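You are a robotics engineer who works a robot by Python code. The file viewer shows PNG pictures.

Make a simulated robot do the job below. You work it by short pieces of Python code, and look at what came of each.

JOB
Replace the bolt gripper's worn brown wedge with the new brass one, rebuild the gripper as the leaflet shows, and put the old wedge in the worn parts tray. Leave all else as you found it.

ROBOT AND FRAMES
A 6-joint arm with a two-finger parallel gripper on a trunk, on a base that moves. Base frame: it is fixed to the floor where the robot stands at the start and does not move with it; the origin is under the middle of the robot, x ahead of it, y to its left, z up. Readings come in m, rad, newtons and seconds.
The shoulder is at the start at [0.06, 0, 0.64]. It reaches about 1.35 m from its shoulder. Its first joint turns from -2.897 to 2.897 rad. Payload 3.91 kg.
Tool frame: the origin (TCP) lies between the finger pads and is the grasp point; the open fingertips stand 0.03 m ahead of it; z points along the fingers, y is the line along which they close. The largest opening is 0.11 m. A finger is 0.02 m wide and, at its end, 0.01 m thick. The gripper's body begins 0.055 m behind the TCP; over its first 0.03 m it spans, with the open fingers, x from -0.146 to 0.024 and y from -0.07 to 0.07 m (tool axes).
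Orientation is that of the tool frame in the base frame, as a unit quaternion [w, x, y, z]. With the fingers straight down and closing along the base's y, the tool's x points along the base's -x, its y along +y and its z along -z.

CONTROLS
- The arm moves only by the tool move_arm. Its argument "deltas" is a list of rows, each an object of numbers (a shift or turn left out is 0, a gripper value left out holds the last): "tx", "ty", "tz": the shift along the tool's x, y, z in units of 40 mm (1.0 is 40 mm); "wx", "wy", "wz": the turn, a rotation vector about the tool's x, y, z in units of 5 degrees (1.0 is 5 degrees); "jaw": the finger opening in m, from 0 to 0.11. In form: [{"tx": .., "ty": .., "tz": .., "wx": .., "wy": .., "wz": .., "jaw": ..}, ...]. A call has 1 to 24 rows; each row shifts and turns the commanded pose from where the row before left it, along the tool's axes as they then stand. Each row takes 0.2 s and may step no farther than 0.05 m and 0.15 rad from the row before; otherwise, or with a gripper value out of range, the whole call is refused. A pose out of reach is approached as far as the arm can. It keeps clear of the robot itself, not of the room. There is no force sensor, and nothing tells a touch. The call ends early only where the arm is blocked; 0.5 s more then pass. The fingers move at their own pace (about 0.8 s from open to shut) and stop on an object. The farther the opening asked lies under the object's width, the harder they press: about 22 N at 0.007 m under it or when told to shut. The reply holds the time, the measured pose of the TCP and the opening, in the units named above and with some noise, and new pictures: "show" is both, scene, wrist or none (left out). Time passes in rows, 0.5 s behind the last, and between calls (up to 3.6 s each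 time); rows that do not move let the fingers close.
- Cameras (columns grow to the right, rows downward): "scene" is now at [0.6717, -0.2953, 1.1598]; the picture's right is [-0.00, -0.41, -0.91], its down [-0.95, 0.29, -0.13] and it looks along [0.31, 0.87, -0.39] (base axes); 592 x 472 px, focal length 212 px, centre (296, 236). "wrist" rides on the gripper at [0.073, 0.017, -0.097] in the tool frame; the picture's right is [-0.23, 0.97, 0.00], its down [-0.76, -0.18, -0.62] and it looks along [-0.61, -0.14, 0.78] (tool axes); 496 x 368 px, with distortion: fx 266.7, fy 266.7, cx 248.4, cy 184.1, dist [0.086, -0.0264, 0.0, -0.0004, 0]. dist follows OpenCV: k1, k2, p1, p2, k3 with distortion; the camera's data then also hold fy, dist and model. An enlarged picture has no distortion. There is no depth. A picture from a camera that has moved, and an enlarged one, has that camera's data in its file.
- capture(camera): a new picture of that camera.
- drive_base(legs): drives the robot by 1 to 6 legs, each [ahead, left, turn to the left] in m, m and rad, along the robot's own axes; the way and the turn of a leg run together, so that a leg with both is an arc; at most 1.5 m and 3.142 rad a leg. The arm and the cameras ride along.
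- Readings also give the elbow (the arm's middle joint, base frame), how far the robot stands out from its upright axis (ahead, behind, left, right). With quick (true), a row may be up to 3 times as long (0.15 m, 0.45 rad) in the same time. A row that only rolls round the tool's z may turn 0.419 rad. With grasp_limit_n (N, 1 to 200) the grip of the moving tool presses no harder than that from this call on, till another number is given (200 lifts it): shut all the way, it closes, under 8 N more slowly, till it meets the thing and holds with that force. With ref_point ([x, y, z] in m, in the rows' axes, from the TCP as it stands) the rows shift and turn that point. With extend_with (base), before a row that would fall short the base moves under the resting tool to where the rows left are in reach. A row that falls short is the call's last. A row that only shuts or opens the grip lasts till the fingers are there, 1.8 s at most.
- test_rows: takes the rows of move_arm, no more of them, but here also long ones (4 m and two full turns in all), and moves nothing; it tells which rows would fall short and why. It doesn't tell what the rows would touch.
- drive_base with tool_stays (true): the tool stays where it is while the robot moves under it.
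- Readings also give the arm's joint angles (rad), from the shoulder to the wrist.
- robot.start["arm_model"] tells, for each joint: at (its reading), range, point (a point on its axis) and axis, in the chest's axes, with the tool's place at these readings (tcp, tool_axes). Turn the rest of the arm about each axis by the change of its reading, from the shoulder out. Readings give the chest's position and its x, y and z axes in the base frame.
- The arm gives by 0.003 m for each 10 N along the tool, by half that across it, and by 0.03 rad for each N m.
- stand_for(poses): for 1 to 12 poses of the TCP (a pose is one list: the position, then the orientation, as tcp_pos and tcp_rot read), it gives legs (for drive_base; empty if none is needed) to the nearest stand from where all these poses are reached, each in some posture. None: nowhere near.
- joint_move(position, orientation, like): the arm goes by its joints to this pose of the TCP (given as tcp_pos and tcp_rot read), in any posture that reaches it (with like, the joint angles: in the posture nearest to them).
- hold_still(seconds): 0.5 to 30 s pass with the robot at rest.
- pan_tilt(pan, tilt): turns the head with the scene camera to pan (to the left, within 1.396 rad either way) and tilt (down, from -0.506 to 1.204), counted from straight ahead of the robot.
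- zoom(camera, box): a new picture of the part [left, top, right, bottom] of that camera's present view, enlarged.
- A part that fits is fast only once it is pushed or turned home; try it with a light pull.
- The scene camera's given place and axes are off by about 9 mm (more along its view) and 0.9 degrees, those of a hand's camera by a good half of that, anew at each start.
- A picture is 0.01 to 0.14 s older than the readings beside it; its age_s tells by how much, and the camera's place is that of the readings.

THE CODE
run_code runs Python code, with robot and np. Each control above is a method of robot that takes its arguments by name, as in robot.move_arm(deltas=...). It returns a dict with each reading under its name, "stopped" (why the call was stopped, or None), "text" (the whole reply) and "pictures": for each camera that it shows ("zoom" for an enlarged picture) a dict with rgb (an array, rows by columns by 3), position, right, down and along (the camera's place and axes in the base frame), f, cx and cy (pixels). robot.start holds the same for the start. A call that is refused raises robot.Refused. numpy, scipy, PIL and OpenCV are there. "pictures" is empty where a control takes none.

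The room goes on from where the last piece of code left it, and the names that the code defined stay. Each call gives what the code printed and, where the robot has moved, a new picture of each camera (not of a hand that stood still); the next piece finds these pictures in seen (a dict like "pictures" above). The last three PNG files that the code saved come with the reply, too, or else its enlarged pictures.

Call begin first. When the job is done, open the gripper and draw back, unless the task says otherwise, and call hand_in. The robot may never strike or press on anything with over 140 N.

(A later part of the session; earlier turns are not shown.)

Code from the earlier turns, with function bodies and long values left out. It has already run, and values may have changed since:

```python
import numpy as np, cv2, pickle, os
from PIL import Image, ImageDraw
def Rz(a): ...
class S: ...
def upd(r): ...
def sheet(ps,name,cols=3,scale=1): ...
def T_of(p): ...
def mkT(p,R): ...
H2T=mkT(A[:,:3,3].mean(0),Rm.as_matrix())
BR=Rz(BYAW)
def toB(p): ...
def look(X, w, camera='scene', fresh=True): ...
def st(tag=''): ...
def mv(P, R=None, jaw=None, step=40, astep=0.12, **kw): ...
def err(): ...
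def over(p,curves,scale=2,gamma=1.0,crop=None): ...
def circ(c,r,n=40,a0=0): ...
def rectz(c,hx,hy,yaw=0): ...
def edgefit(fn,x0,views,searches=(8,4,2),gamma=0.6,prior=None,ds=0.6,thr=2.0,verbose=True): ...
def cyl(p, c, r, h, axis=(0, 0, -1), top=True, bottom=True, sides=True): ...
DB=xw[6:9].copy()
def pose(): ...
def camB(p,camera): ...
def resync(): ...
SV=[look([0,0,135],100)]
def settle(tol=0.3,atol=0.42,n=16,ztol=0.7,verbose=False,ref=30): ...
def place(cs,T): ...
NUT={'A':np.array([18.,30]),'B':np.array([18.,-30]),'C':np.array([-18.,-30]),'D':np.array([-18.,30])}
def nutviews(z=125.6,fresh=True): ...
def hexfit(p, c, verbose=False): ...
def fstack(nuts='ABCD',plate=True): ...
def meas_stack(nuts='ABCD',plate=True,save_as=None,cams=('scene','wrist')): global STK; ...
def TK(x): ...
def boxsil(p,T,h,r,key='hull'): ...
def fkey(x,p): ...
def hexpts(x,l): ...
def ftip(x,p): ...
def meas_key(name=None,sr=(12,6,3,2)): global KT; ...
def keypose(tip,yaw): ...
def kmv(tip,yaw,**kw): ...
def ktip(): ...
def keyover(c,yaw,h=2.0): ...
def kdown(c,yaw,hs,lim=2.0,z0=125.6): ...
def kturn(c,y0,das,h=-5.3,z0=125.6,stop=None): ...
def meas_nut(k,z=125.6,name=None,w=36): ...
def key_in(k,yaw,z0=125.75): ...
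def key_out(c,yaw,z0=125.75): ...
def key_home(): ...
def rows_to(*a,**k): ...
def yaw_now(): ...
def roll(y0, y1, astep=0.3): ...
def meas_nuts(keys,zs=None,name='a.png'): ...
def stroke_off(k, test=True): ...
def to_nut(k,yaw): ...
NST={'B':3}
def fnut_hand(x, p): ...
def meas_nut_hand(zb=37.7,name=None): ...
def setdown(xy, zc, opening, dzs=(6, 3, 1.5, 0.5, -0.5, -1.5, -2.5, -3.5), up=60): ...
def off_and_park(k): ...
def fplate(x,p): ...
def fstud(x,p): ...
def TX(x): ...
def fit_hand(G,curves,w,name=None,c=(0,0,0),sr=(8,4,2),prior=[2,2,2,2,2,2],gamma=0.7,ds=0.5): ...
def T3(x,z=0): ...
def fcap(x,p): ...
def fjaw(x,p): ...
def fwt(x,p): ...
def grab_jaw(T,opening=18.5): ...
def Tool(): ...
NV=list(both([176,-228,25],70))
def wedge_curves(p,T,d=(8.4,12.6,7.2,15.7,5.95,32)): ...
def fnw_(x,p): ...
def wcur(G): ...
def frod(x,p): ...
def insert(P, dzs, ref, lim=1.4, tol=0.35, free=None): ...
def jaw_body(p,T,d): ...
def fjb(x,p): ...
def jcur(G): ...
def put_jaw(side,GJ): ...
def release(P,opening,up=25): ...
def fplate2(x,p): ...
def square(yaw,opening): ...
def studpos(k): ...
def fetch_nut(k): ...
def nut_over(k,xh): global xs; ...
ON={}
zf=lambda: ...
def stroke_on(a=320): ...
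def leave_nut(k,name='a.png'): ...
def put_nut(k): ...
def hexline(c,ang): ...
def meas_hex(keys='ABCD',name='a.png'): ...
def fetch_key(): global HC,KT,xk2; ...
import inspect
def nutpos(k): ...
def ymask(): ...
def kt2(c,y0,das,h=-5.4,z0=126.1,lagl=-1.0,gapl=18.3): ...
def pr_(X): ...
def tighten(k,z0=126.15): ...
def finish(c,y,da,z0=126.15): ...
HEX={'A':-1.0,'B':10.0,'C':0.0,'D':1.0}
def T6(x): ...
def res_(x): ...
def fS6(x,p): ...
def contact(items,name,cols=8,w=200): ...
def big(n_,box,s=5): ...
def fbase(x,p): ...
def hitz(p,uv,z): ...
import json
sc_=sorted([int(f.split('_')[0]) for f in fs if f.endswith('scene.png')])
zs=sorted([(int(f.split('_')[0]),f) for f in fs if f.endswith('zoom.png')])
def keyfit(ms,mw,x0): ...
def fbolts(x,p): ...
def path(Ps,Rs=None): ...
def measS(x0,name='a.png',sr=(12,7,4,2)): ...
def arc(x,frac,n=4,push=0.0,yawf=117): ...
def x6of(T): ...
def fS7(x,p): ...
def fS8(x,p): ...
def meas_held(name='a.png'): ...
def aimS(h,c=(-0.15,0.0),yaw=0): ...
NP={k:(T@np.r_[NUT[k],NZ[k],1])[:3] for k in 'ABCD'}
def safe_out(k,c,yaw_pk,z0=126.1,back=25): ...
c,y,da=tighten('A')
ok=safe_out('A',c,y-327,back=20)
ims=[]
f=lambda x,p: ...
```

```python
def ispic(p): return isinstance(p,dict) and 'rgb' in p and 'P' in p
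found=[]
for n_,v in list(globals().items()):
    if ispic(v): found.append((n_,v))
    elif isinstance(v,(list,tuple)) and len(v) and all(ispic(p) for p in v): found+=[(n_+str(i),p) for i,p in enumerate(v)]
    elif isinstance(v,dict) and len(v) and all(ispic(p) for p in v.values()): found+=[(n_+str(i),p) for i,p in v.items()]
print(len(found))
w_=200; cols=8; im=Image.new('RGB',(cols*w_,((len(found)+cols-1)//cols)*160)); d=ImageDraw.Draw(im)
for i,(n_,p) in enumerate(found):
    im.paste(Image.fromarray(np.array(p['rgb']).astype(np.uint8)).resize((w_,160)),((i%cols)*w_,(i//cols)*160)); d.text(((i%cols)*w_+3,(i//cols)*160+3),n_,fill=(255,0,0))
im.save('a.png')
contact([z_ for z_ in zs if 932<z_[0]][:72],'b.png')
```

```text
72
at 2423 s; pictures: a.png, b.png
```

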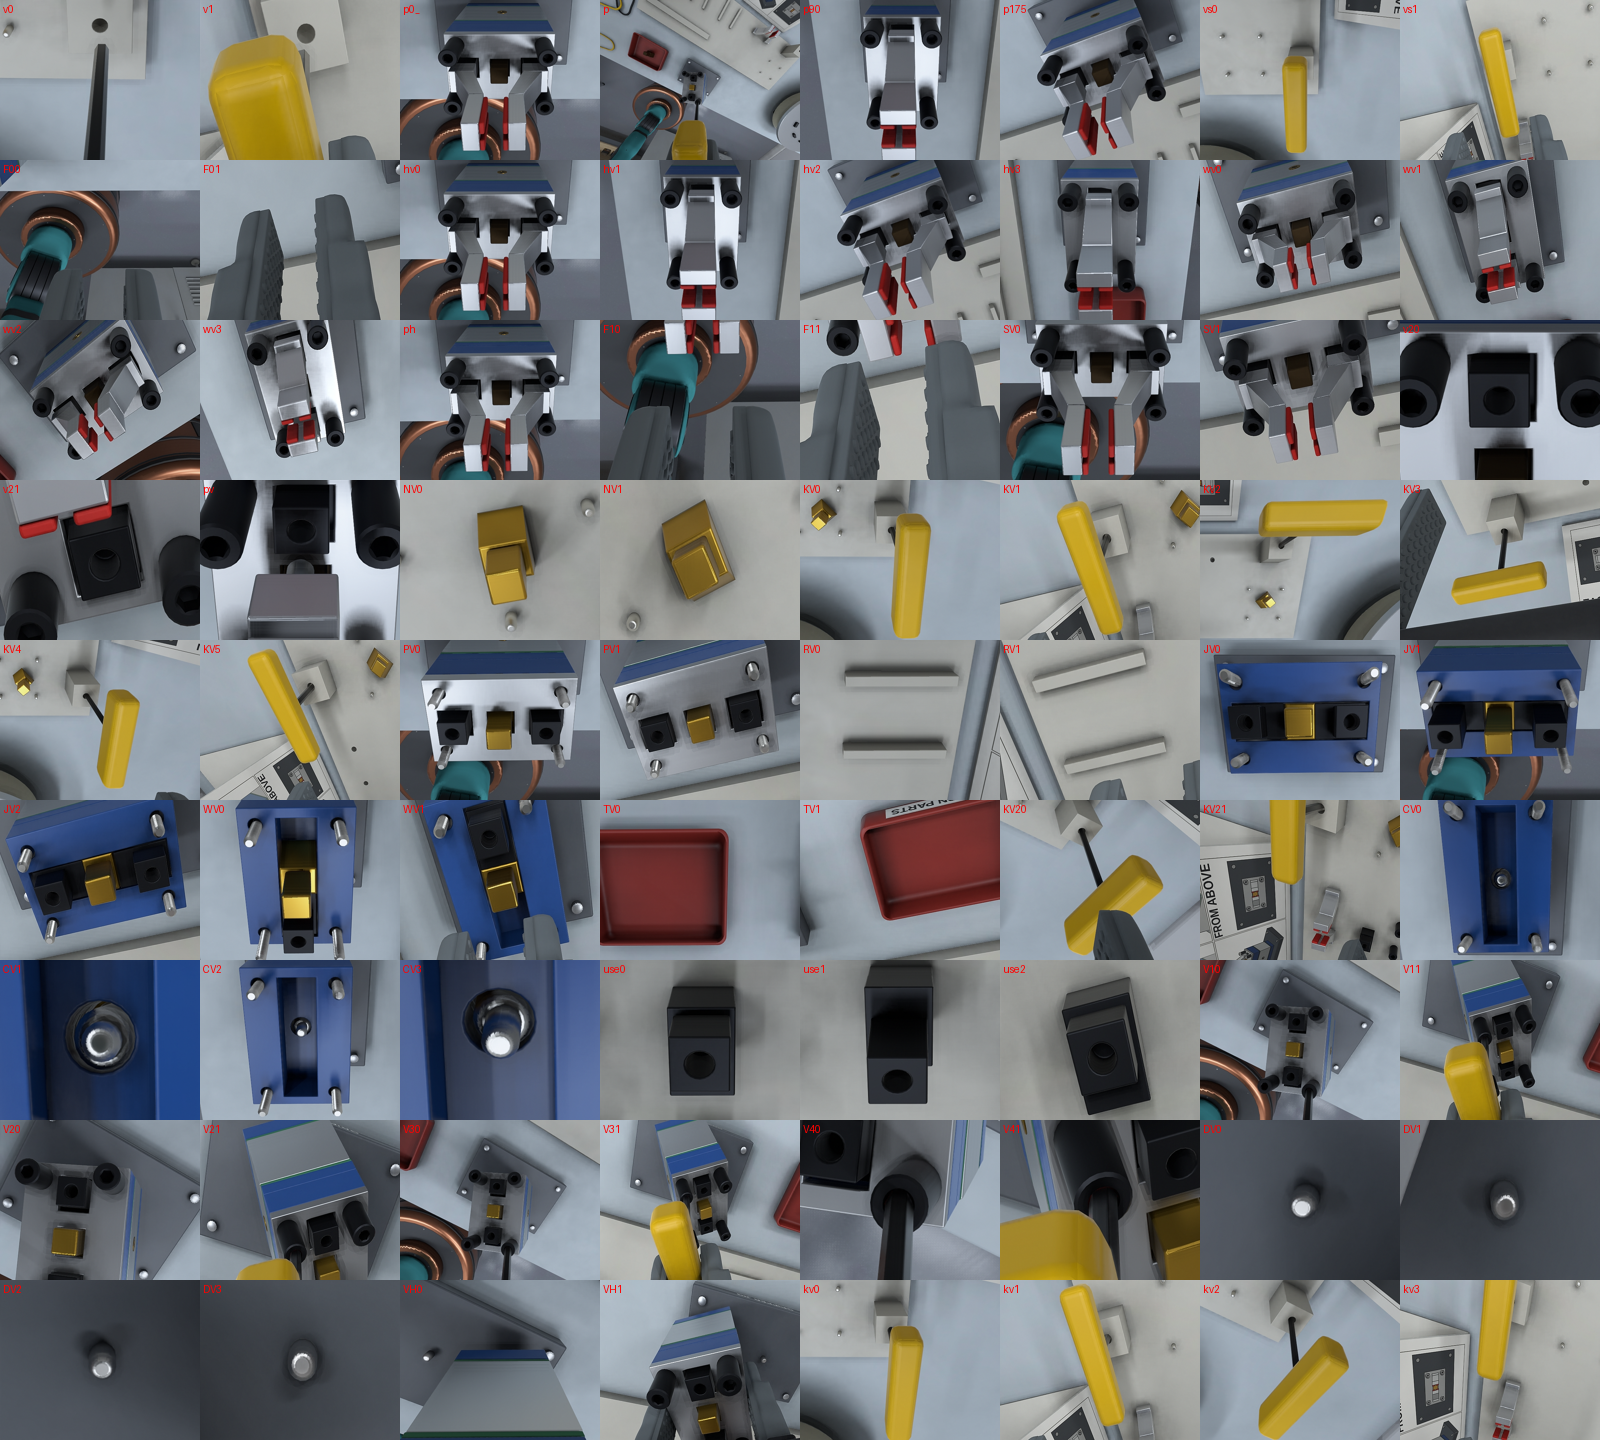

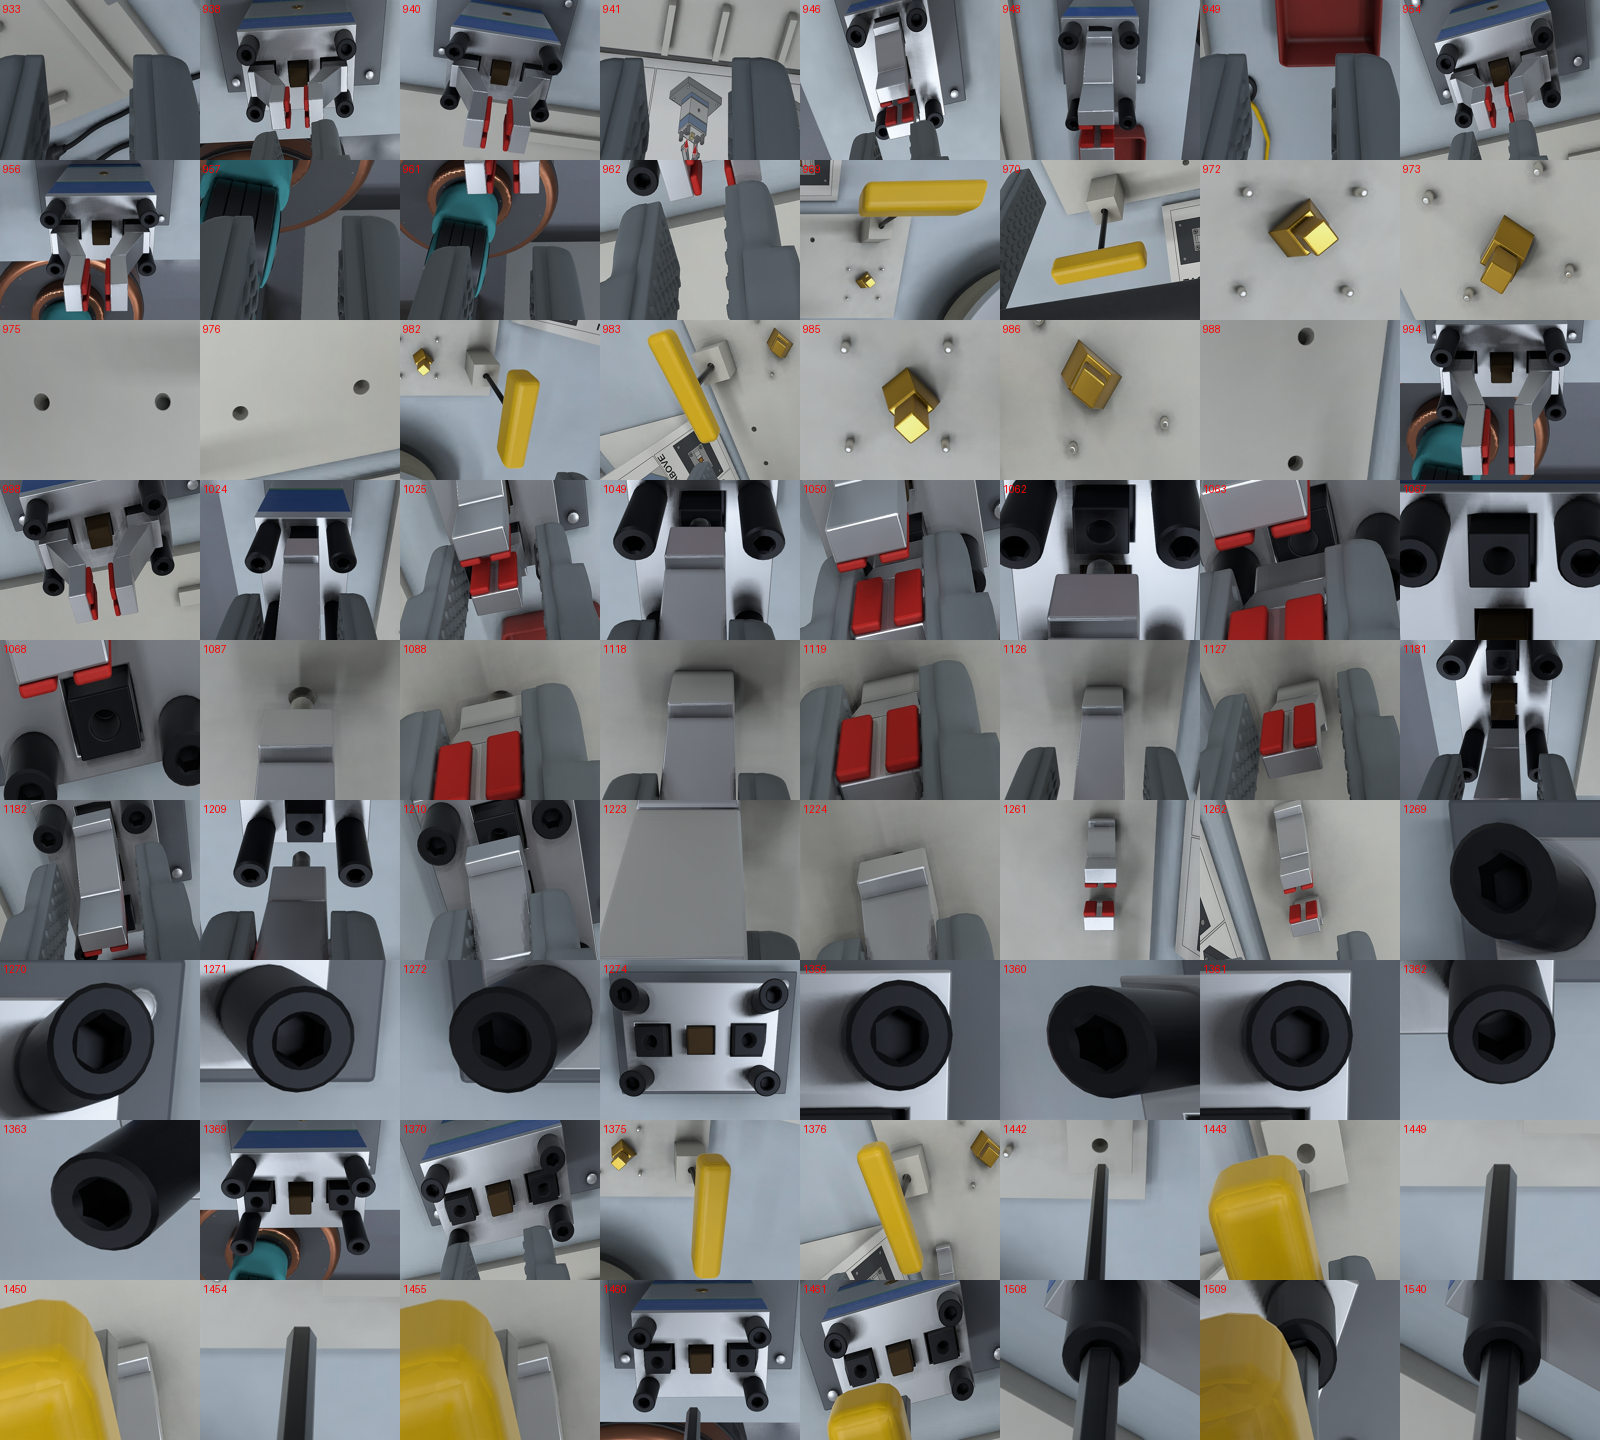

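```python
pose(); Tw=T_of(S.raw)@H2T; print(np.abs(Tw-S.Tw).max(), toB(Tw[:3,3])-S.P, DB, np.abs(BR.T@Tw[:3,:3]-S.RB).max())
dB=S.P-toB(Tw[:3,3])
def oldpair(ms,mw):
    m0=[m for m in sc_ if m<ms][-1]; j=json.load(open('pics/%03d_scene.json'%m0)); j={k:np.array(v) for k,v in j.items()}
    Tw=T_of(j)@H2T; keep=(S.P.copy(),S.RB.copy()); S.P=toB(Tw[:3,3])+dB; S.RB=BR.T@Tw[:3,:3]; out=[]
    for m,cm in ((ms,'scene'),(mw,'wrist')):
        j=json.load(open('pics/%03d_zoom.json'%m)); j={k:(np.array(v) if isinstance(v,list) else v) for k,v in j.items()}; j['rgb']=np.array(Image.open('pics/%03d_zoom.png'%m).convert('RGB')); out.append(camB(j,cm))
    print('tool',np.round(S.P,1),round(np.degrees(np.arctan2(-S.RB[1,0],-S.RB[0,0])),1)); S.P,S.RB=keep; return out
def heights(vs,name=None):
    ims=[]; o=[]
    for k in 'ABCD':
        x=edgefit(f,np.r_[NUT[k],125.7],vs,(8,4,2),ds=0.3,gamma=0.5,verbose=False); o.append(x)
    xp_=edgefit(lambda x,p:place([rectz([0,0,x[3]],25.75,37.75)],mkT([x[0],x[1],0],Rz(np.radians(x[2])))),[0,0,0,106.2],vs,(6,3,2),ds=0.5,verbose=False)
    print('nuts',np.round([x[2] for x in o],2),'plate',np.round(xp_,2))
    if name: sheet([over(p,sum([f(x,p) for x in o],[]),1,0.5) for p in vs],name,2,1.3)
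    return o
O1=oldpair(1369,1370); heights(O1,'a.png'); O2=oldpair(1460,1461); heights(O2,'b.png')
```

```text
0.0 [-0.31504938  0.84360164  0.01147099] [ 0.31504938 -0.84360164 -0.01147099] 0.0
tool [  2.2   0.3 191.3] 0.1
nuts [125.81 125.7  125.79 125.8 ] plate [2.1000e-01 8.0000e-02 7.0000e-01 1.0579e+02]
tool [  1.5   1.3 280.2] 0.1
nuts [125.91 124.86 125.87 125.9 ] plate [2.000e-01 7.000e-02 6.700e-01 1.056e+02]
at 2423 s; pictures: a.png, b.png
```

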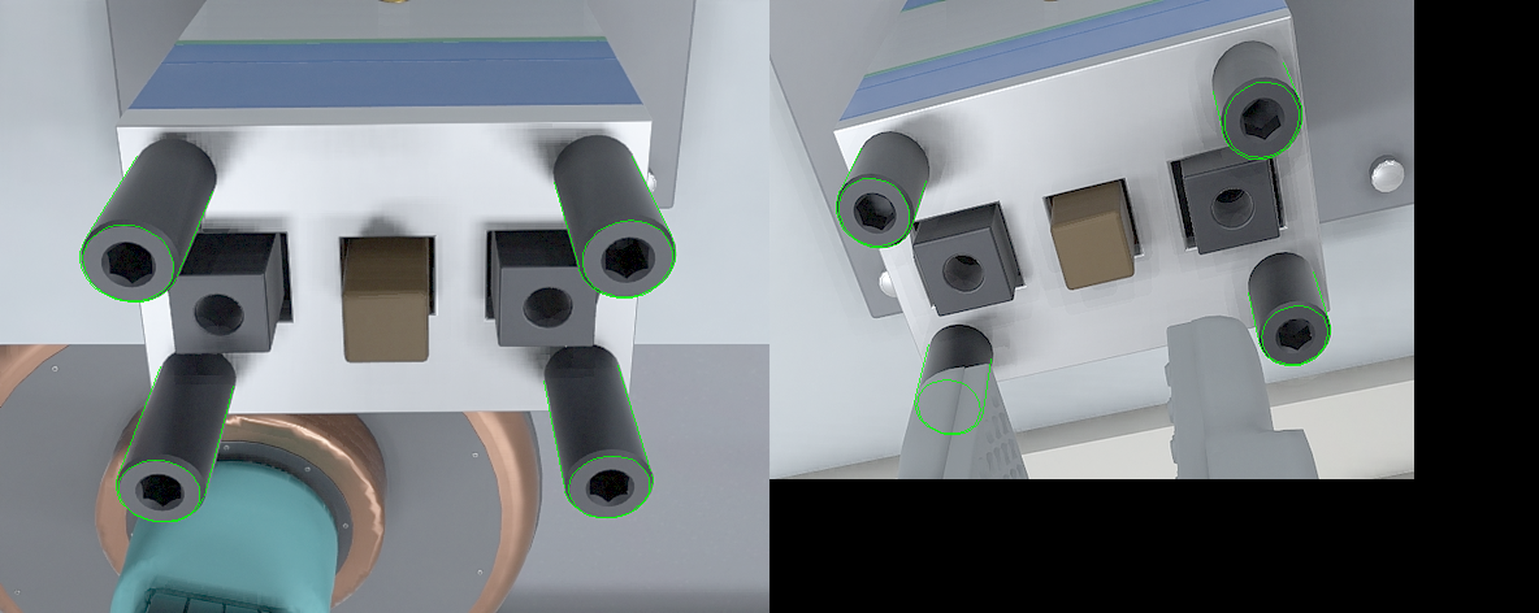

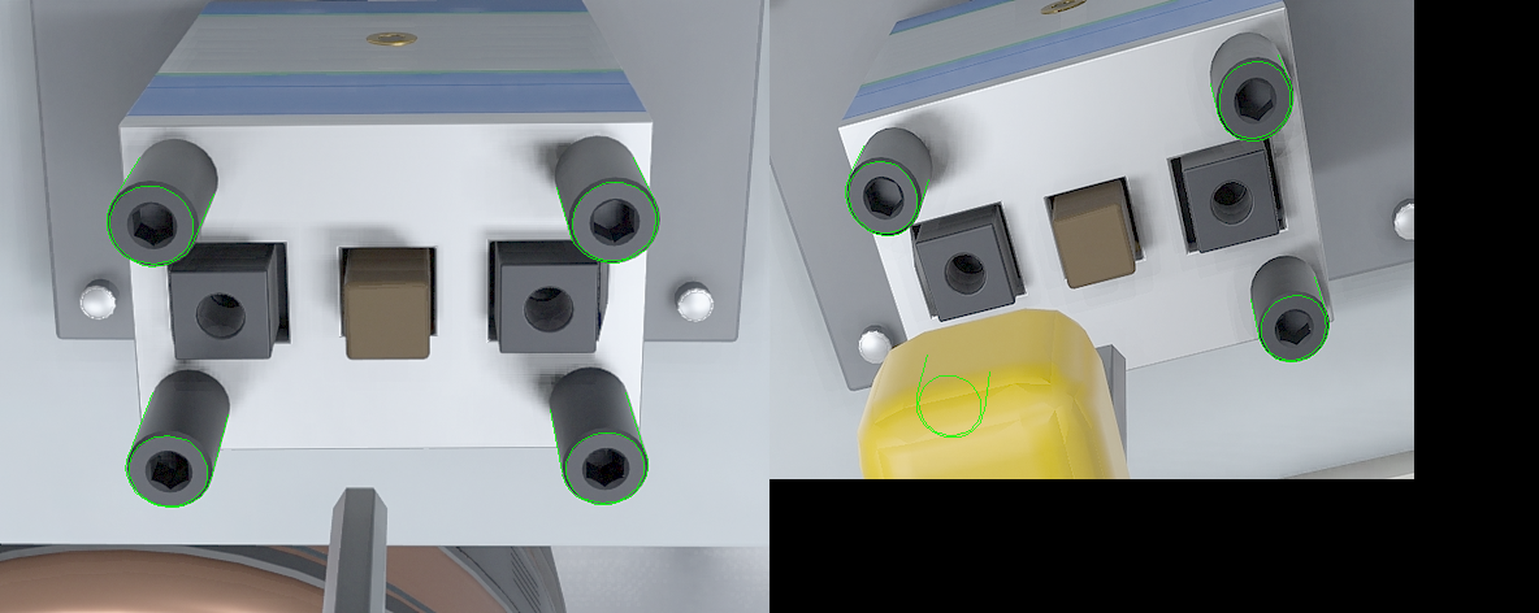

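```python
def same_view():
    mv([1.5,1.3,280.2],0); settle(0.6,atol=0.6); upd(robot.hold_still(seconds=0.5)); pose()
    for i in range(2):
        vs=[look([0,0,112],110,c_,fresh=False) for c_ in ('scene','wrist')]; heights(vs,'a.png')
same_view()
```

```text
nuts [125.76 125.08 126.16 125.87] plate [ -0.67   0.4   -1.19 105.69]
nuts [125.75 125.09 126.16 125.86] plate [ -0.67   0.4   -1.17 105.7 ]
at 2428 s; pictures: scene, wrist, a.png
```

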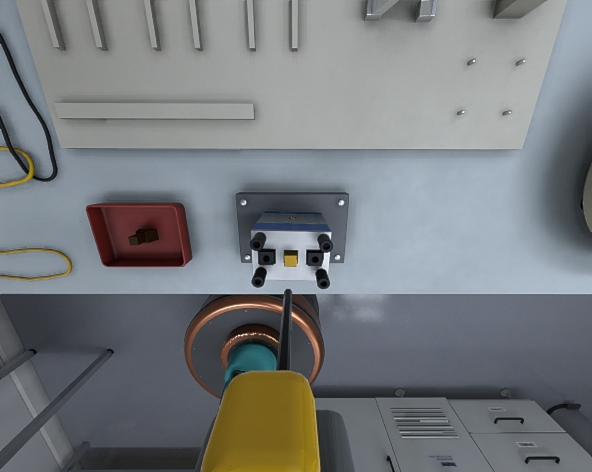

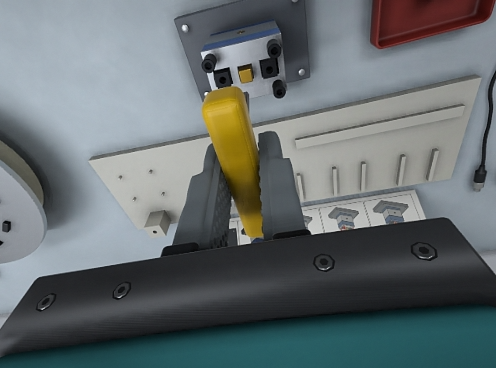

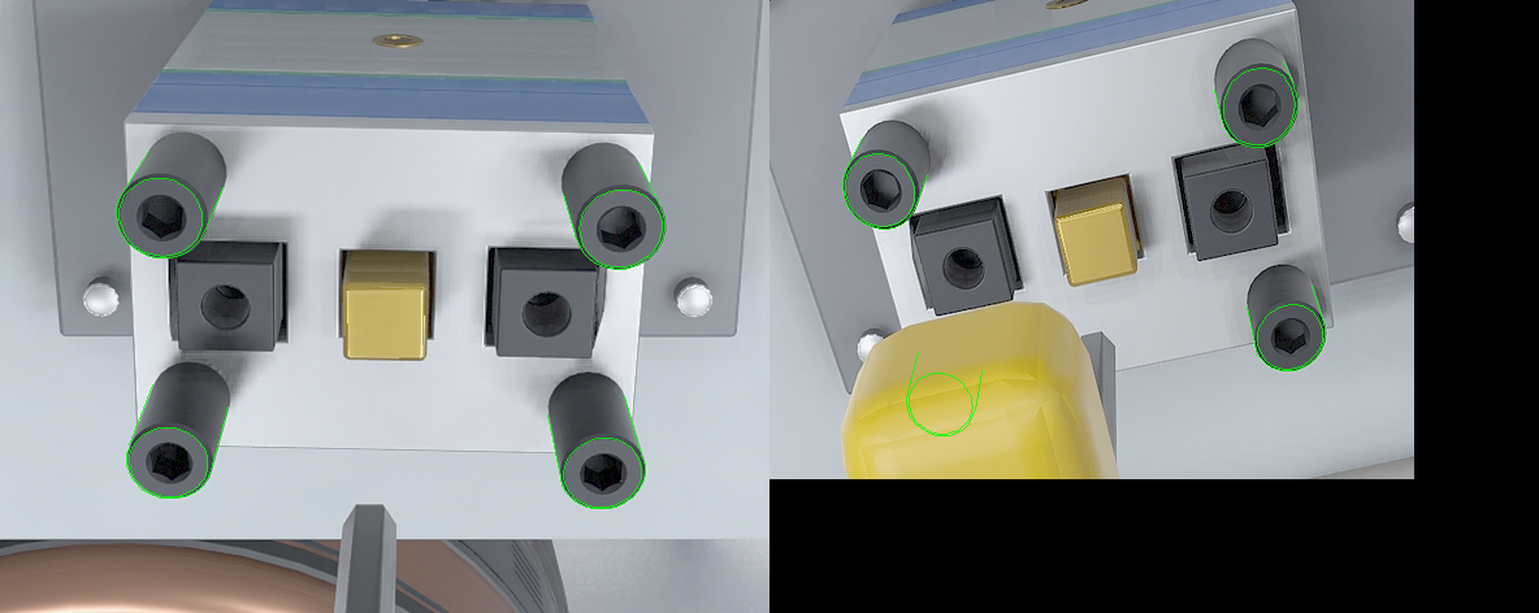

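```python
def tighten2(k,das,z0,y0=None,drop=0.3):
    y0=150+HEX[k] if y0 is None else y0
    kmv([0,0,165],(yaw_now()+y0)/2,astep=0.14); kmv([0,0,165],y0,astep=0.14)
    c,y,d=key_in(k,y0,z0)
    if d>-4: return c,y,None
    g0=S.gap*1000
    for da in das:
        kmv([*c,z0-5.4],y+da,astep=0.13); upd(robot.move_arm(deltas=[{}])); t=ktip(); e,a=err(); a=np.degrees(a)
        print('da',da,'tip',np.round(t-[*c,z0],2),'lag',np.round(a[2],2),'gap',round(S.gap*1000,2),ymask())
        if a[2]<-1.1 or S.gap*1000>max(g0,17.4)+0.45: break
    return c,y,da
resync(); kmv([0,0,165],30); settle(0.5,atol=0.6,ref=113); meas_key()
c,y,da=tighten2('C',[-8,-16]+list(range(-30,-181,-15))+list(range(-186,-223,-6))+list(range(-225,-301,-3)),126.15); print(da); st()
```

```text
fit [  1.95  -0.16 112.94   0.     2.87] n 360 med 0.26 inl 0.96
C depth -4.87 yaw 150.0
da -8 tip [ 0.08 -0.34 -4.87] lag 0.04 gap 17.5 [256.5 226.7]
da -16 tip [ 0.02 -0.39 -4.8 ] lag -0.06 gap 17.5 [257.3 227.3]
da -30 tip [-0.02 -0.47 -4.86] lag 0.23 gap 17.5 [258.5 227.2]
da -45 tip [ 0.14 -0.54 -4.89] lag 0.07 gap 17.5 [259.9 227.4]
da -60 tip [-0.07 -0.57 -4.93] lag -0.07 gap 17.5 [261.2 227.3]
da -75 tip [-0.17 -0.57 -4.94] lag 0.24 gap 17.5 [262.5 227.2]
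da -90 tip [-0.11 -0.85 -4.88] lag 0.21 gap 17.5 [263.4 229.4]
da -105 tip [-0.25 -0.82 -4.83] lag 0.21 gap 17.5 [264.2 228.1]
da -120 tip [-0.2  -0.99 -4.88] lag 0.17 gap 17.5 [264.6 227.1]
da -135 tip [-0.3  -1.   -4.93] lag 0.0 gap 17.5 [264.9 227. ]
da -150 tip [-0.37 -0.98 -4.94] lag -0.01 gap 17.5 [264.7 227.1]
da -165 tip [-0.46 -0.8  -4.89] lag -0.02 gap 17.5 [263.7 226.8]
da -180 tip [ 0.14 -0.7  -4.94] lag -0.05 gap 17.5 [262.4 226.3]
da -186 tip [ 0.01 -0.68 -4.93] lag -0.11 gap 17.5 [261.9 226.2]
da -192 tip [-0.11 -0.83 -4.9 ] lag -0.04 gap 17.5 [261.3 226.2]
da -198 tip [-0.16 -0.78 -4.89] lag -0.08 gap 17.5 [259.6 226.1]
da -204 tip [-0.23 -0.78 -4.96] lag -0.09 gap 17.5 [258.8 226. ]
da -210 tip [-0.24 -0.83 -4.95] lag -0.21 gap 17.5 [258.7 226. ]
da -216 tip [-0.31 -0.85 -4.96] lag -0.16 gap 17.5 [258.5 225.9]
da -222 tip [-0.1  -0.88 -4.92] lag -0.34 gap 17.5 [256.2 225.9]
da -225 tip [-0.16 -0.86 -5.01] lag -0.11 gap 17.5 [255.5 226. ]
da -228 tip [-0.12 -0.78 -4.97] lag -0.48 gap 17.5 [255.9 225.9]
da -231 tip [-0.13 -0.84 -4.94] lag -0.32 gap 17.5 [256.2 225.9]
da -234 tip [-0.11 -0.71 -4.96] lag -0.28 gap 17.5 [256.6 225.8]
da -237 tip [-0.29 -0.79 -4.98] lag -0.29 gap 17.5 [256.2 225.8]
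da -240 tip [-0.23 -0.76 -4.93] lag -0.18 gap 17.5 [255.9 225.8]
da -243 tip [-0.21 -0.68 -5.01] lag -0.1 gap 17.5 [255.5 225.7]
da -246 tip [-0.11 -0.69 -5.02] lag -0.13 gap 17.5 [255.2 225.7]
da -249 tip [-0.12 -0.8  -5.02] lag -0.15 gap 17.5 [254.9 225.7]
da -252 tip [-0.1  -0.7  -4.95] lag -0.13 gap 17.5 [254.5 225.7]
da -255 tip [-0.19 -0.77 -5.01] lag -0.17 gap 17.5 [253.9 225.6]
da -258 tip [-0.31 -0.7  -4.97] lag -0.21 gap 17.4 [253.5 225.4]
da -261 tip [-0.   -0.79 -4.96] lag -0.14 gap 17.4 [253.  225.4]
da -264 tip [-0.2  -0.67 -4.94] lag -0.23 gap 17.4 [252.6 225.3]
da -267 tip [ 0.02 -0.8  -5.01] lag -0.2 gap 17.4 [252.4 225.3]
da -270 tip [-0.21 -0.57 -5.01] lag -0.16 gap 17.4 [252.2 225.3]
da -273 tip [-0.1  -0.46 -4.98] lag -0.11 gap 17.4 [251.7 225.3]
da -276 tip [-0.46 -0.56 -5.01] lag -0.23 gap 17.4 [251.5 225.2]
da -279 tip [-0.41 -0.56 -4.97] lag -0.21 gap 17.4 [251.3 225.3]
da -282 tip [-0.65 -0.72 -5.03] lag -0.21 gap 17.4 [251.1 225.2]
da -285 tip [-0.54 -0.77 -5.  ] lag -0.17 gap 17.4 [251.1 225.4]
da -288 tip [-0.39 -0.68 -4.91] lag -0.13 gap 17.4 [250.8 225.3]
da -291 tip [-0.39 -0.92 -4.9 ] lag 0.04 gap 17.4 [250.8 225.1]
da -294 tip [-0.88 -1.02 -4.85] lag -0.13 gap 17.4 [250.7 225.1]
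da -297 tip [-0.21 -0.14 -4.76] lag -0.3 gap 17.4 [250.5 225.1]
da -300 tip [-0.02 -0.89 -4.76] lag 0.07 gap 17.4 [250.2 225.2]
-300
 t 2506.1 P [-19.04 -30.34 234.34] ypr [-150.08   -0.93    0.36] gap 17.4 q7 2.325
at 2506 s; pictures: scene, wrist, 6901_zoom.png, 6902_zoom.png
```

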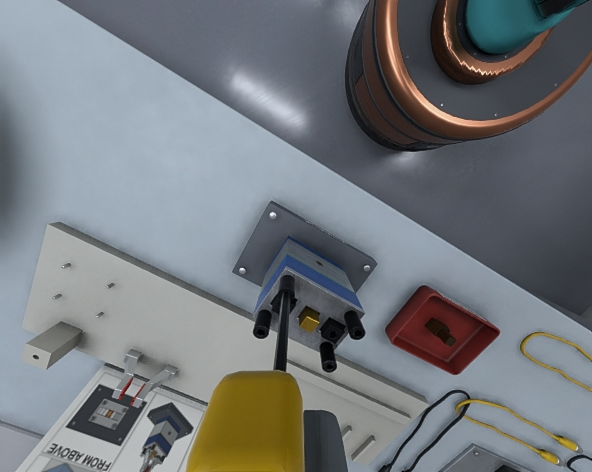

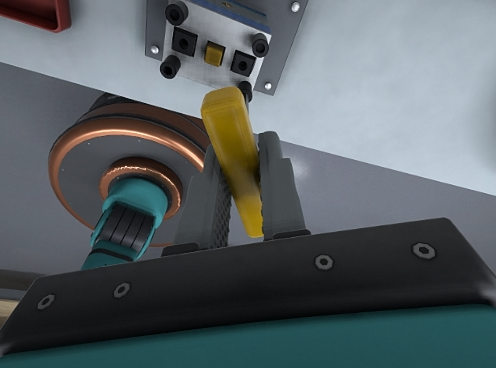

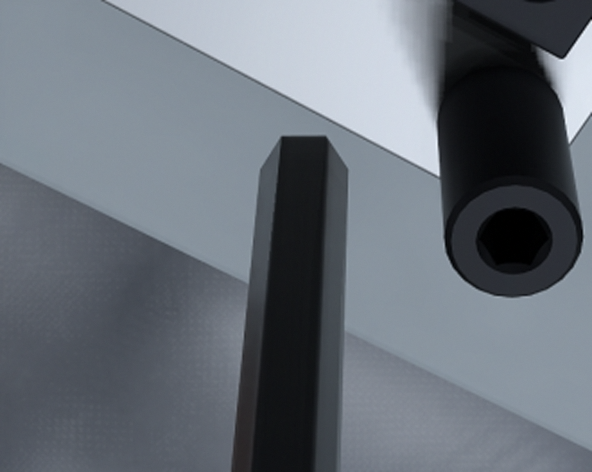

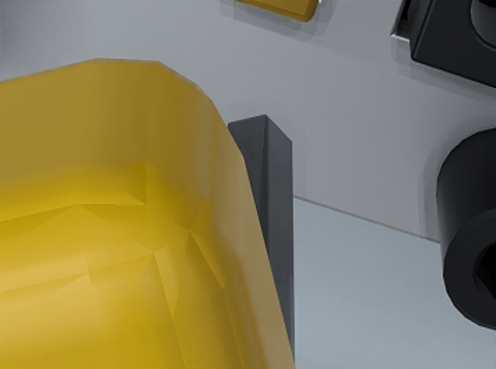

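```python
def safe_out(k,c,yaw_pk,z0=126.1,back=25):
    for b in (6,12,back-3,back+3,back-2,back):
        kmv([*c,z0-5.0],yaw_pk+b); upd(robot.move_arm(deltas=[{}])); e,a=err(); print(' back',b,'lag',round(np.degrees(a[2]),2),'gap',round(S.gap*1000,1))
    y=yaw_pk+back; keep=NP[k].copy()
    for h in (-3.5,-2,-0.5,1.5,4):
        kmv([*c,z0+h],y); upd(robot.move_arm(deltas=[{}])); t=ktip(); NP[k]=keep.copy()
        meas_nuts(k,name='a.png' if h==4 else None); zn=NP[k][2]; NP[k]=keep.copy(); print(' h',h,'tip',np.round(t-[*c,z0],2),'nut z',round(zn,2))
        if zn>126.6 or t[2]-z0-h<-2.2:
            print('NUT RISES'); kmv([*c,z0-5.2],y); return False
    kmv([*c,z0+25],y); return True
def survey(y):
    kmv([0,0,165],y); kmv([0,0,165],(y+30)/2,astep=0.14); kmv([0,0,165],30,astep=0.14); settle(0.5,atol=0.6,ref=113); upd(robot.hold_still(seconds=0.5))
    meas_key(None,sr=(20,12,6,3,2)); meas_nuts('ABCD',name=None); meas_hex('ABCD','c.png')
ok=safe_out('C',c,y+da,back=19)
if ok: survey(y+da+19)
st()
```

```text
back 6 lag 0.44 gap 17.4
 back 12 lag 0.53 gap 17.4
 back 16 lag 0.13 gap 17.4
 back 22 lag 0.37 gap 17.4
 back 17 lag -0.13 gap 17.4
 back 19 lag 0.12 gap 17.4
fit [-18.75 -29.94 125.66] n 397 med 0.56 inl 0.71
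 h -3.5 tip [-0.16 -0.59 -2.99] nut z 125.66
fit [-18.74 -29.9  125.72] n 401 med 0.58 inl 0.7
 h -2 tip [-0.16 -0.55 -0.99] nut z 125.72
fit [-18.73 -29.91 125.71] n 408 med 0.55 inl 0.73
 h -0.5 tip [-0.64 -1.08  0.43] nut z 125.71
fit [-18.66 -30.   125.75] n 416 med 0.53 inl 0.73
 h 1.5 tip [-0.97 -1.62  2.13] nut z 125.75
fit [-18.71 -29.99 125.63] n 418 med 0.58 inl 0.67
 h 4 tip [-0.7  -1.26  4.03] nut z 125.63
fit [  2.4   -0.37 113.03   0.     2.87] n 354 med 0.25 inl 0.96
fit [ 18.72  29.08 125.72] n 513 med 0.49 inl 0.89
fit [ 17.22 -30.89 125.69] n 511 med 0.47 inl 0.84
fit [-18.7  -29.96 125.82] n 580 med 0.54 inl 0.76
fit [-17.22  29.96 125.73] n 531 med 0.64 inl 0.75
{'A': -7.0, 'B': 12.0, 'C': 15.0, 'D': 3.0}
 t 2527.2 P [ -0.89   1.08 277.86] ypr [29.65 -0.99 -0.45] gap 17.4 q7 -0.763
at 2527 s; pictures: scene, wrist, a.png, c.png
```

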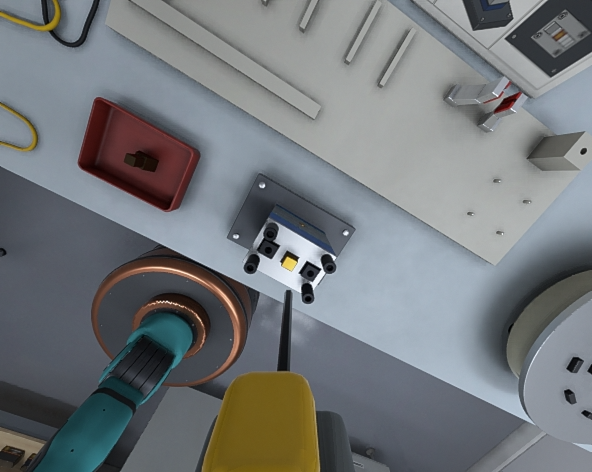

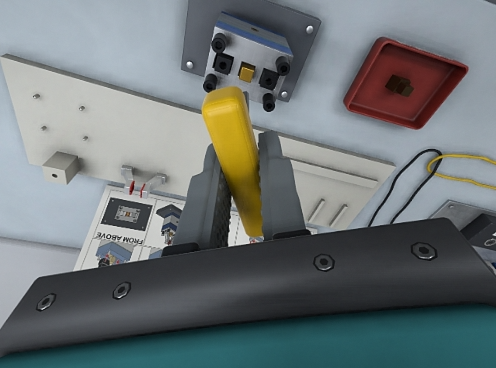

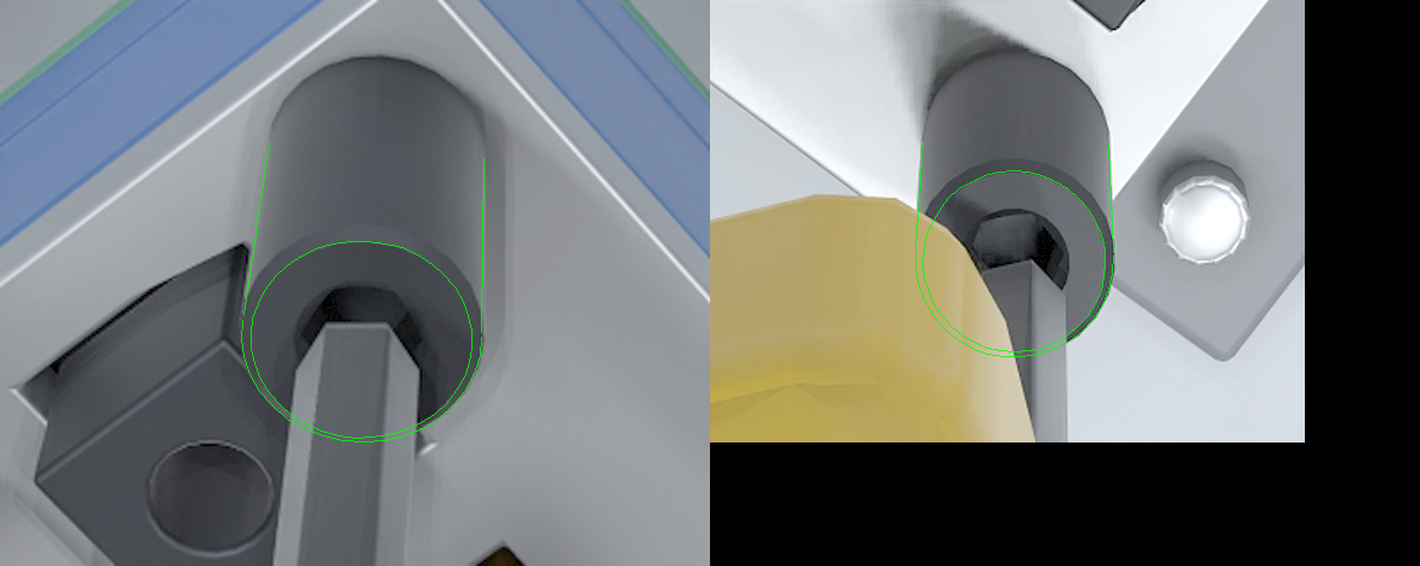

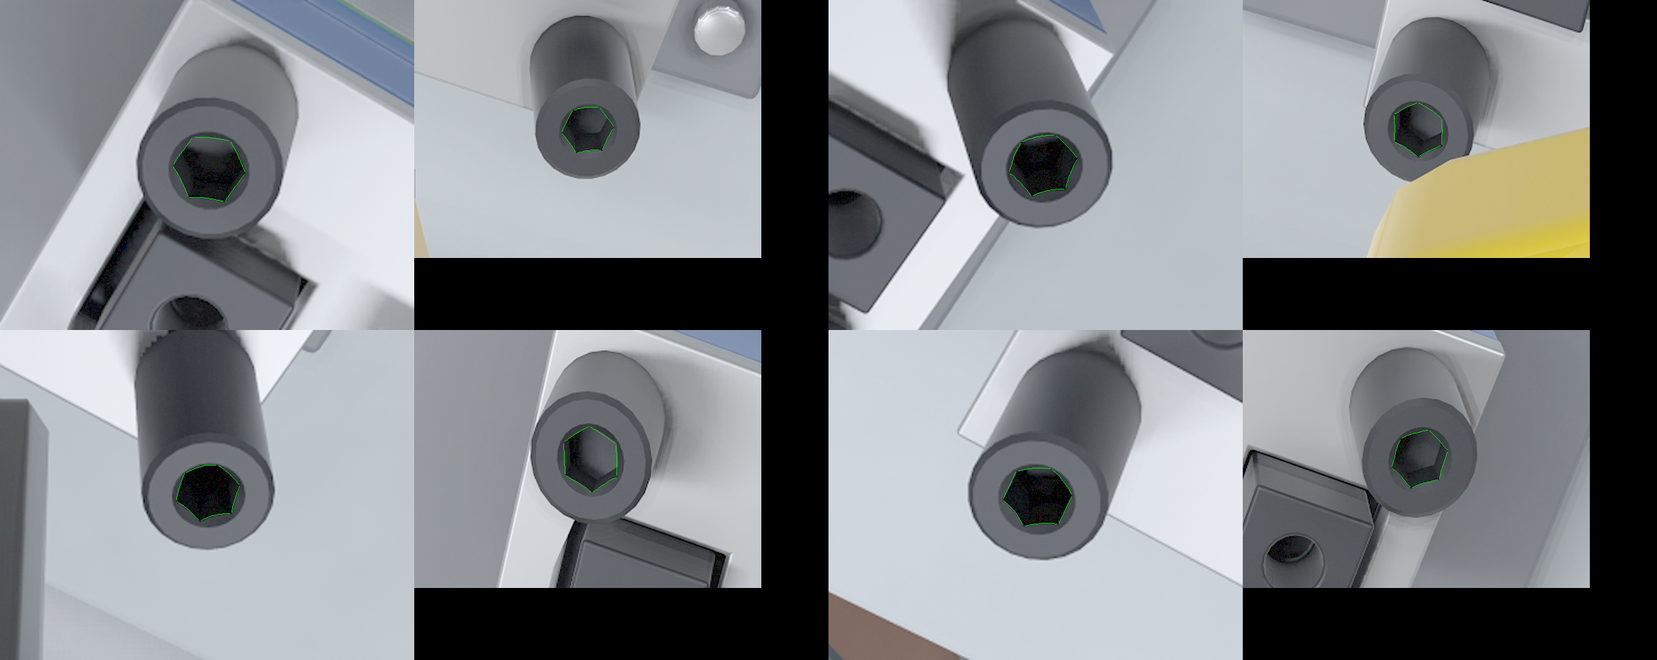

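```python
c,y,da=tighten2('B',[-6,-12]+list(range(-16,-77,-3)),125.8,y0=90+HEX['B']); print(da)
ok=safe_out('B',c,y+da,z0=125.8,back=22 if da>-76 else 19); st()
```

```text
B depth -4.81 yaw 102.0
da -6 tip [ 0.03  0.11 -4.82] lag -0.23 gap 17.4 [260.5 227.2]
da -12 tip [-0.    0.16 -4.87] lag -0.34 gap 17.4 [261.  227.2]
da -16 tip [ 0.19  0.34 -4.79] lag -0.45 gap 17.6 [259.2 226.5]
da -19 tip [ 0.21  0.26 -4.82] lag -0.61 gap 17.6 [257.2 225.6]
da -22 tip [-0.34  0.23 -4.77] lag -0.84 gap 18.0 [253.9 224.3]
-22
 back 6 lag -0.3 gap 17.3
 back 12 lag 0.09 gap 17.3
 back 19 lag 0.23 gap 17.3
 back 25 lag -0.08 gap 17.3
 back 20 lag -0.09 gap 17.3
 back 22 lag 0.18 gap 17.3
fit [ 17.23 -30.77 125.85] n 412 med 0.57 inl 0.76
 h -3.5 tip [ 0.05  0.26 -4.99] nut z 125.85
fit [ 17.18 -30.77 125.81] n 414 med 0.51 inl 0.76
 h -2 tip [-0.03  0.34 -3.42] nut z 125.81
fit [ 17.21 -30.71 125.82] n 401 med 0.51 inl 0.8
 h -0.5 tip [-0.08  0.32 -1.05] nut z 125.82
fit [ 17.27 -31.25 124.98] n 407 med 0.69 inl 0.7
 h 1.5 tip [-0.39  0.44  0.97] nut z 124.98
fit [ 17.19 -31.23 124.99] n 405 med 0.62 inl 0.69
 h 4 tip [-0.61  0.79  3.68] nut z 124.99
 t 2557.5 P [ 14.88 -29.4  263.13] ypr [101.82  -0.87  -0.13] gap 17.3 q7 -2.063
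at 2557 s; pictures: scene, wrist, a.png
```

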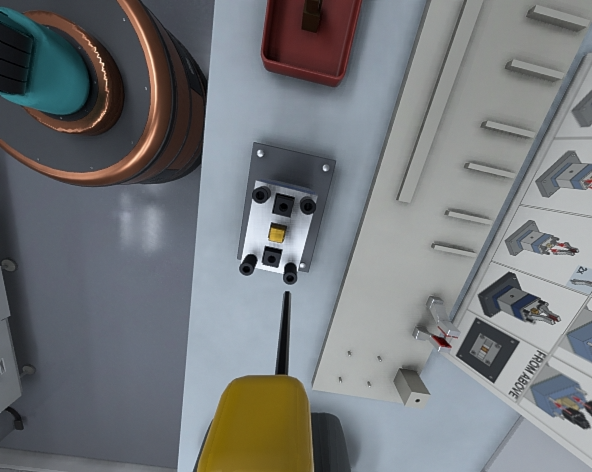

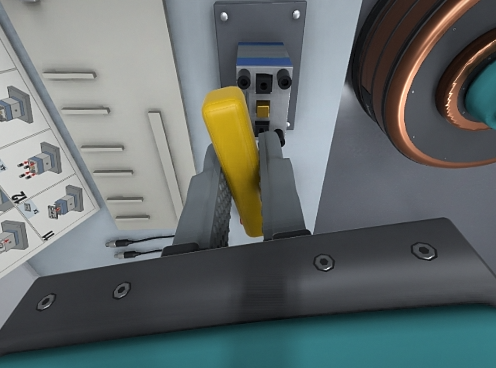

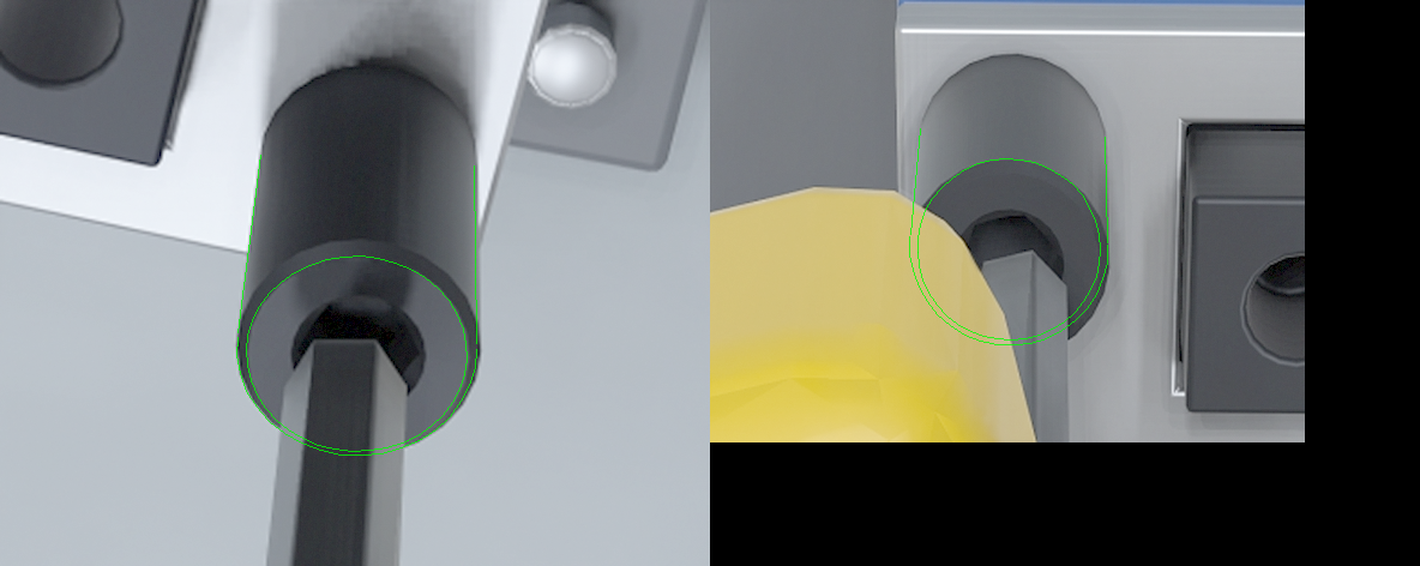

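```python
kmv([0,0,165],102); upd(robot.hold_still(seconds=0.5)); meas_key(None,sr=(20,12,6,3,2))
c,y,da=tighten2('A',[-6,-12]+list(range(-16,-137,-3)),125.75); print(da); st()
```

```text
fit [  2.62  -0.26 112.75   0.     2.87] n 356 med 0.49 inl 0.89
A depth -4.73 yaw 143.0
da -6 tip [ 0.08 -0.02 -4.69] lag -0.22 gap 17.3 [256.5 227.2]
da -12 tip [ 0.14 -0.06 -4.69] lag -0.46 gap 17.3 [256.8 227.1]
da -16 tip [ 0.2  -0.16 -4.67] lag -0.61 gap 17.3 [256.1 226.8]
da -19 tip [ 0.3  -0.1  -4.66] lag -0.53 gap 17.3 [255.8 226.5]
da -22 tip [ 0.39 -0.2  -4.63] lag -0.54 gap 17.3 [255.9 226.4]
da -25 tip [ 0.28 -0.25 -4.59] lag -0.72 gap 17.3 [256.1 226.4]
da -28 tip [ 0.34 -0.34 -4.65] lag -0.55 gap 17.3 [256.1 226.3]
da -31 tip [ 0.41 -0.35 -4.73] lag -0.63 gap 17.3 [255.7 226.1]
da -34 tip [ 0.22 -0.6  -4.68] lag -0.78 gap 17.3 [255.8 226. ]
da -37 tip [ 0.17 -0.49 -4.67] lag -0.55 gap 17.3 [256.1 225.9]
da -40 tip [ 0.53 -0.44 -4.86] lag -0.71 gap 17.6 [256.  225.7]
da -43 tip [ 0.49 -0.38 -4.92] lag -0.6 gap 17.6 [256.2 225.6]
da -46 tip [ 0.28 -0.58 -4.84] lag -0.76 gap 17.6 [256.5 225.6]
da -49 tip [ 0.36 -0.61 -4.87] lag -0.43 gap 17.6 [256.9 225.6]
da -52 tip [ 0.17 -0.74 -4.77] lag -0.73 gap 17.6 [257.1 225.6]
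da -55 tip [ 0.38 -1.15 -4.76] lag -0.53 gap 17.4 [257.3 225.6]
da -58 tip [ 0.25 -1.22 -4.7 ] lag -0.41 gap 18.1 [258.  225.7]
-58
 t 2588.1 P [ 18.69  28.8  233.83] ypr [ 8.541e+01 -8.700e-01 -5.000e-02] gap 18.1 q7 -1.691
at 2588 s; pictures: scene, wrist, 7468_zoom.png, 7469_zoom.png
```

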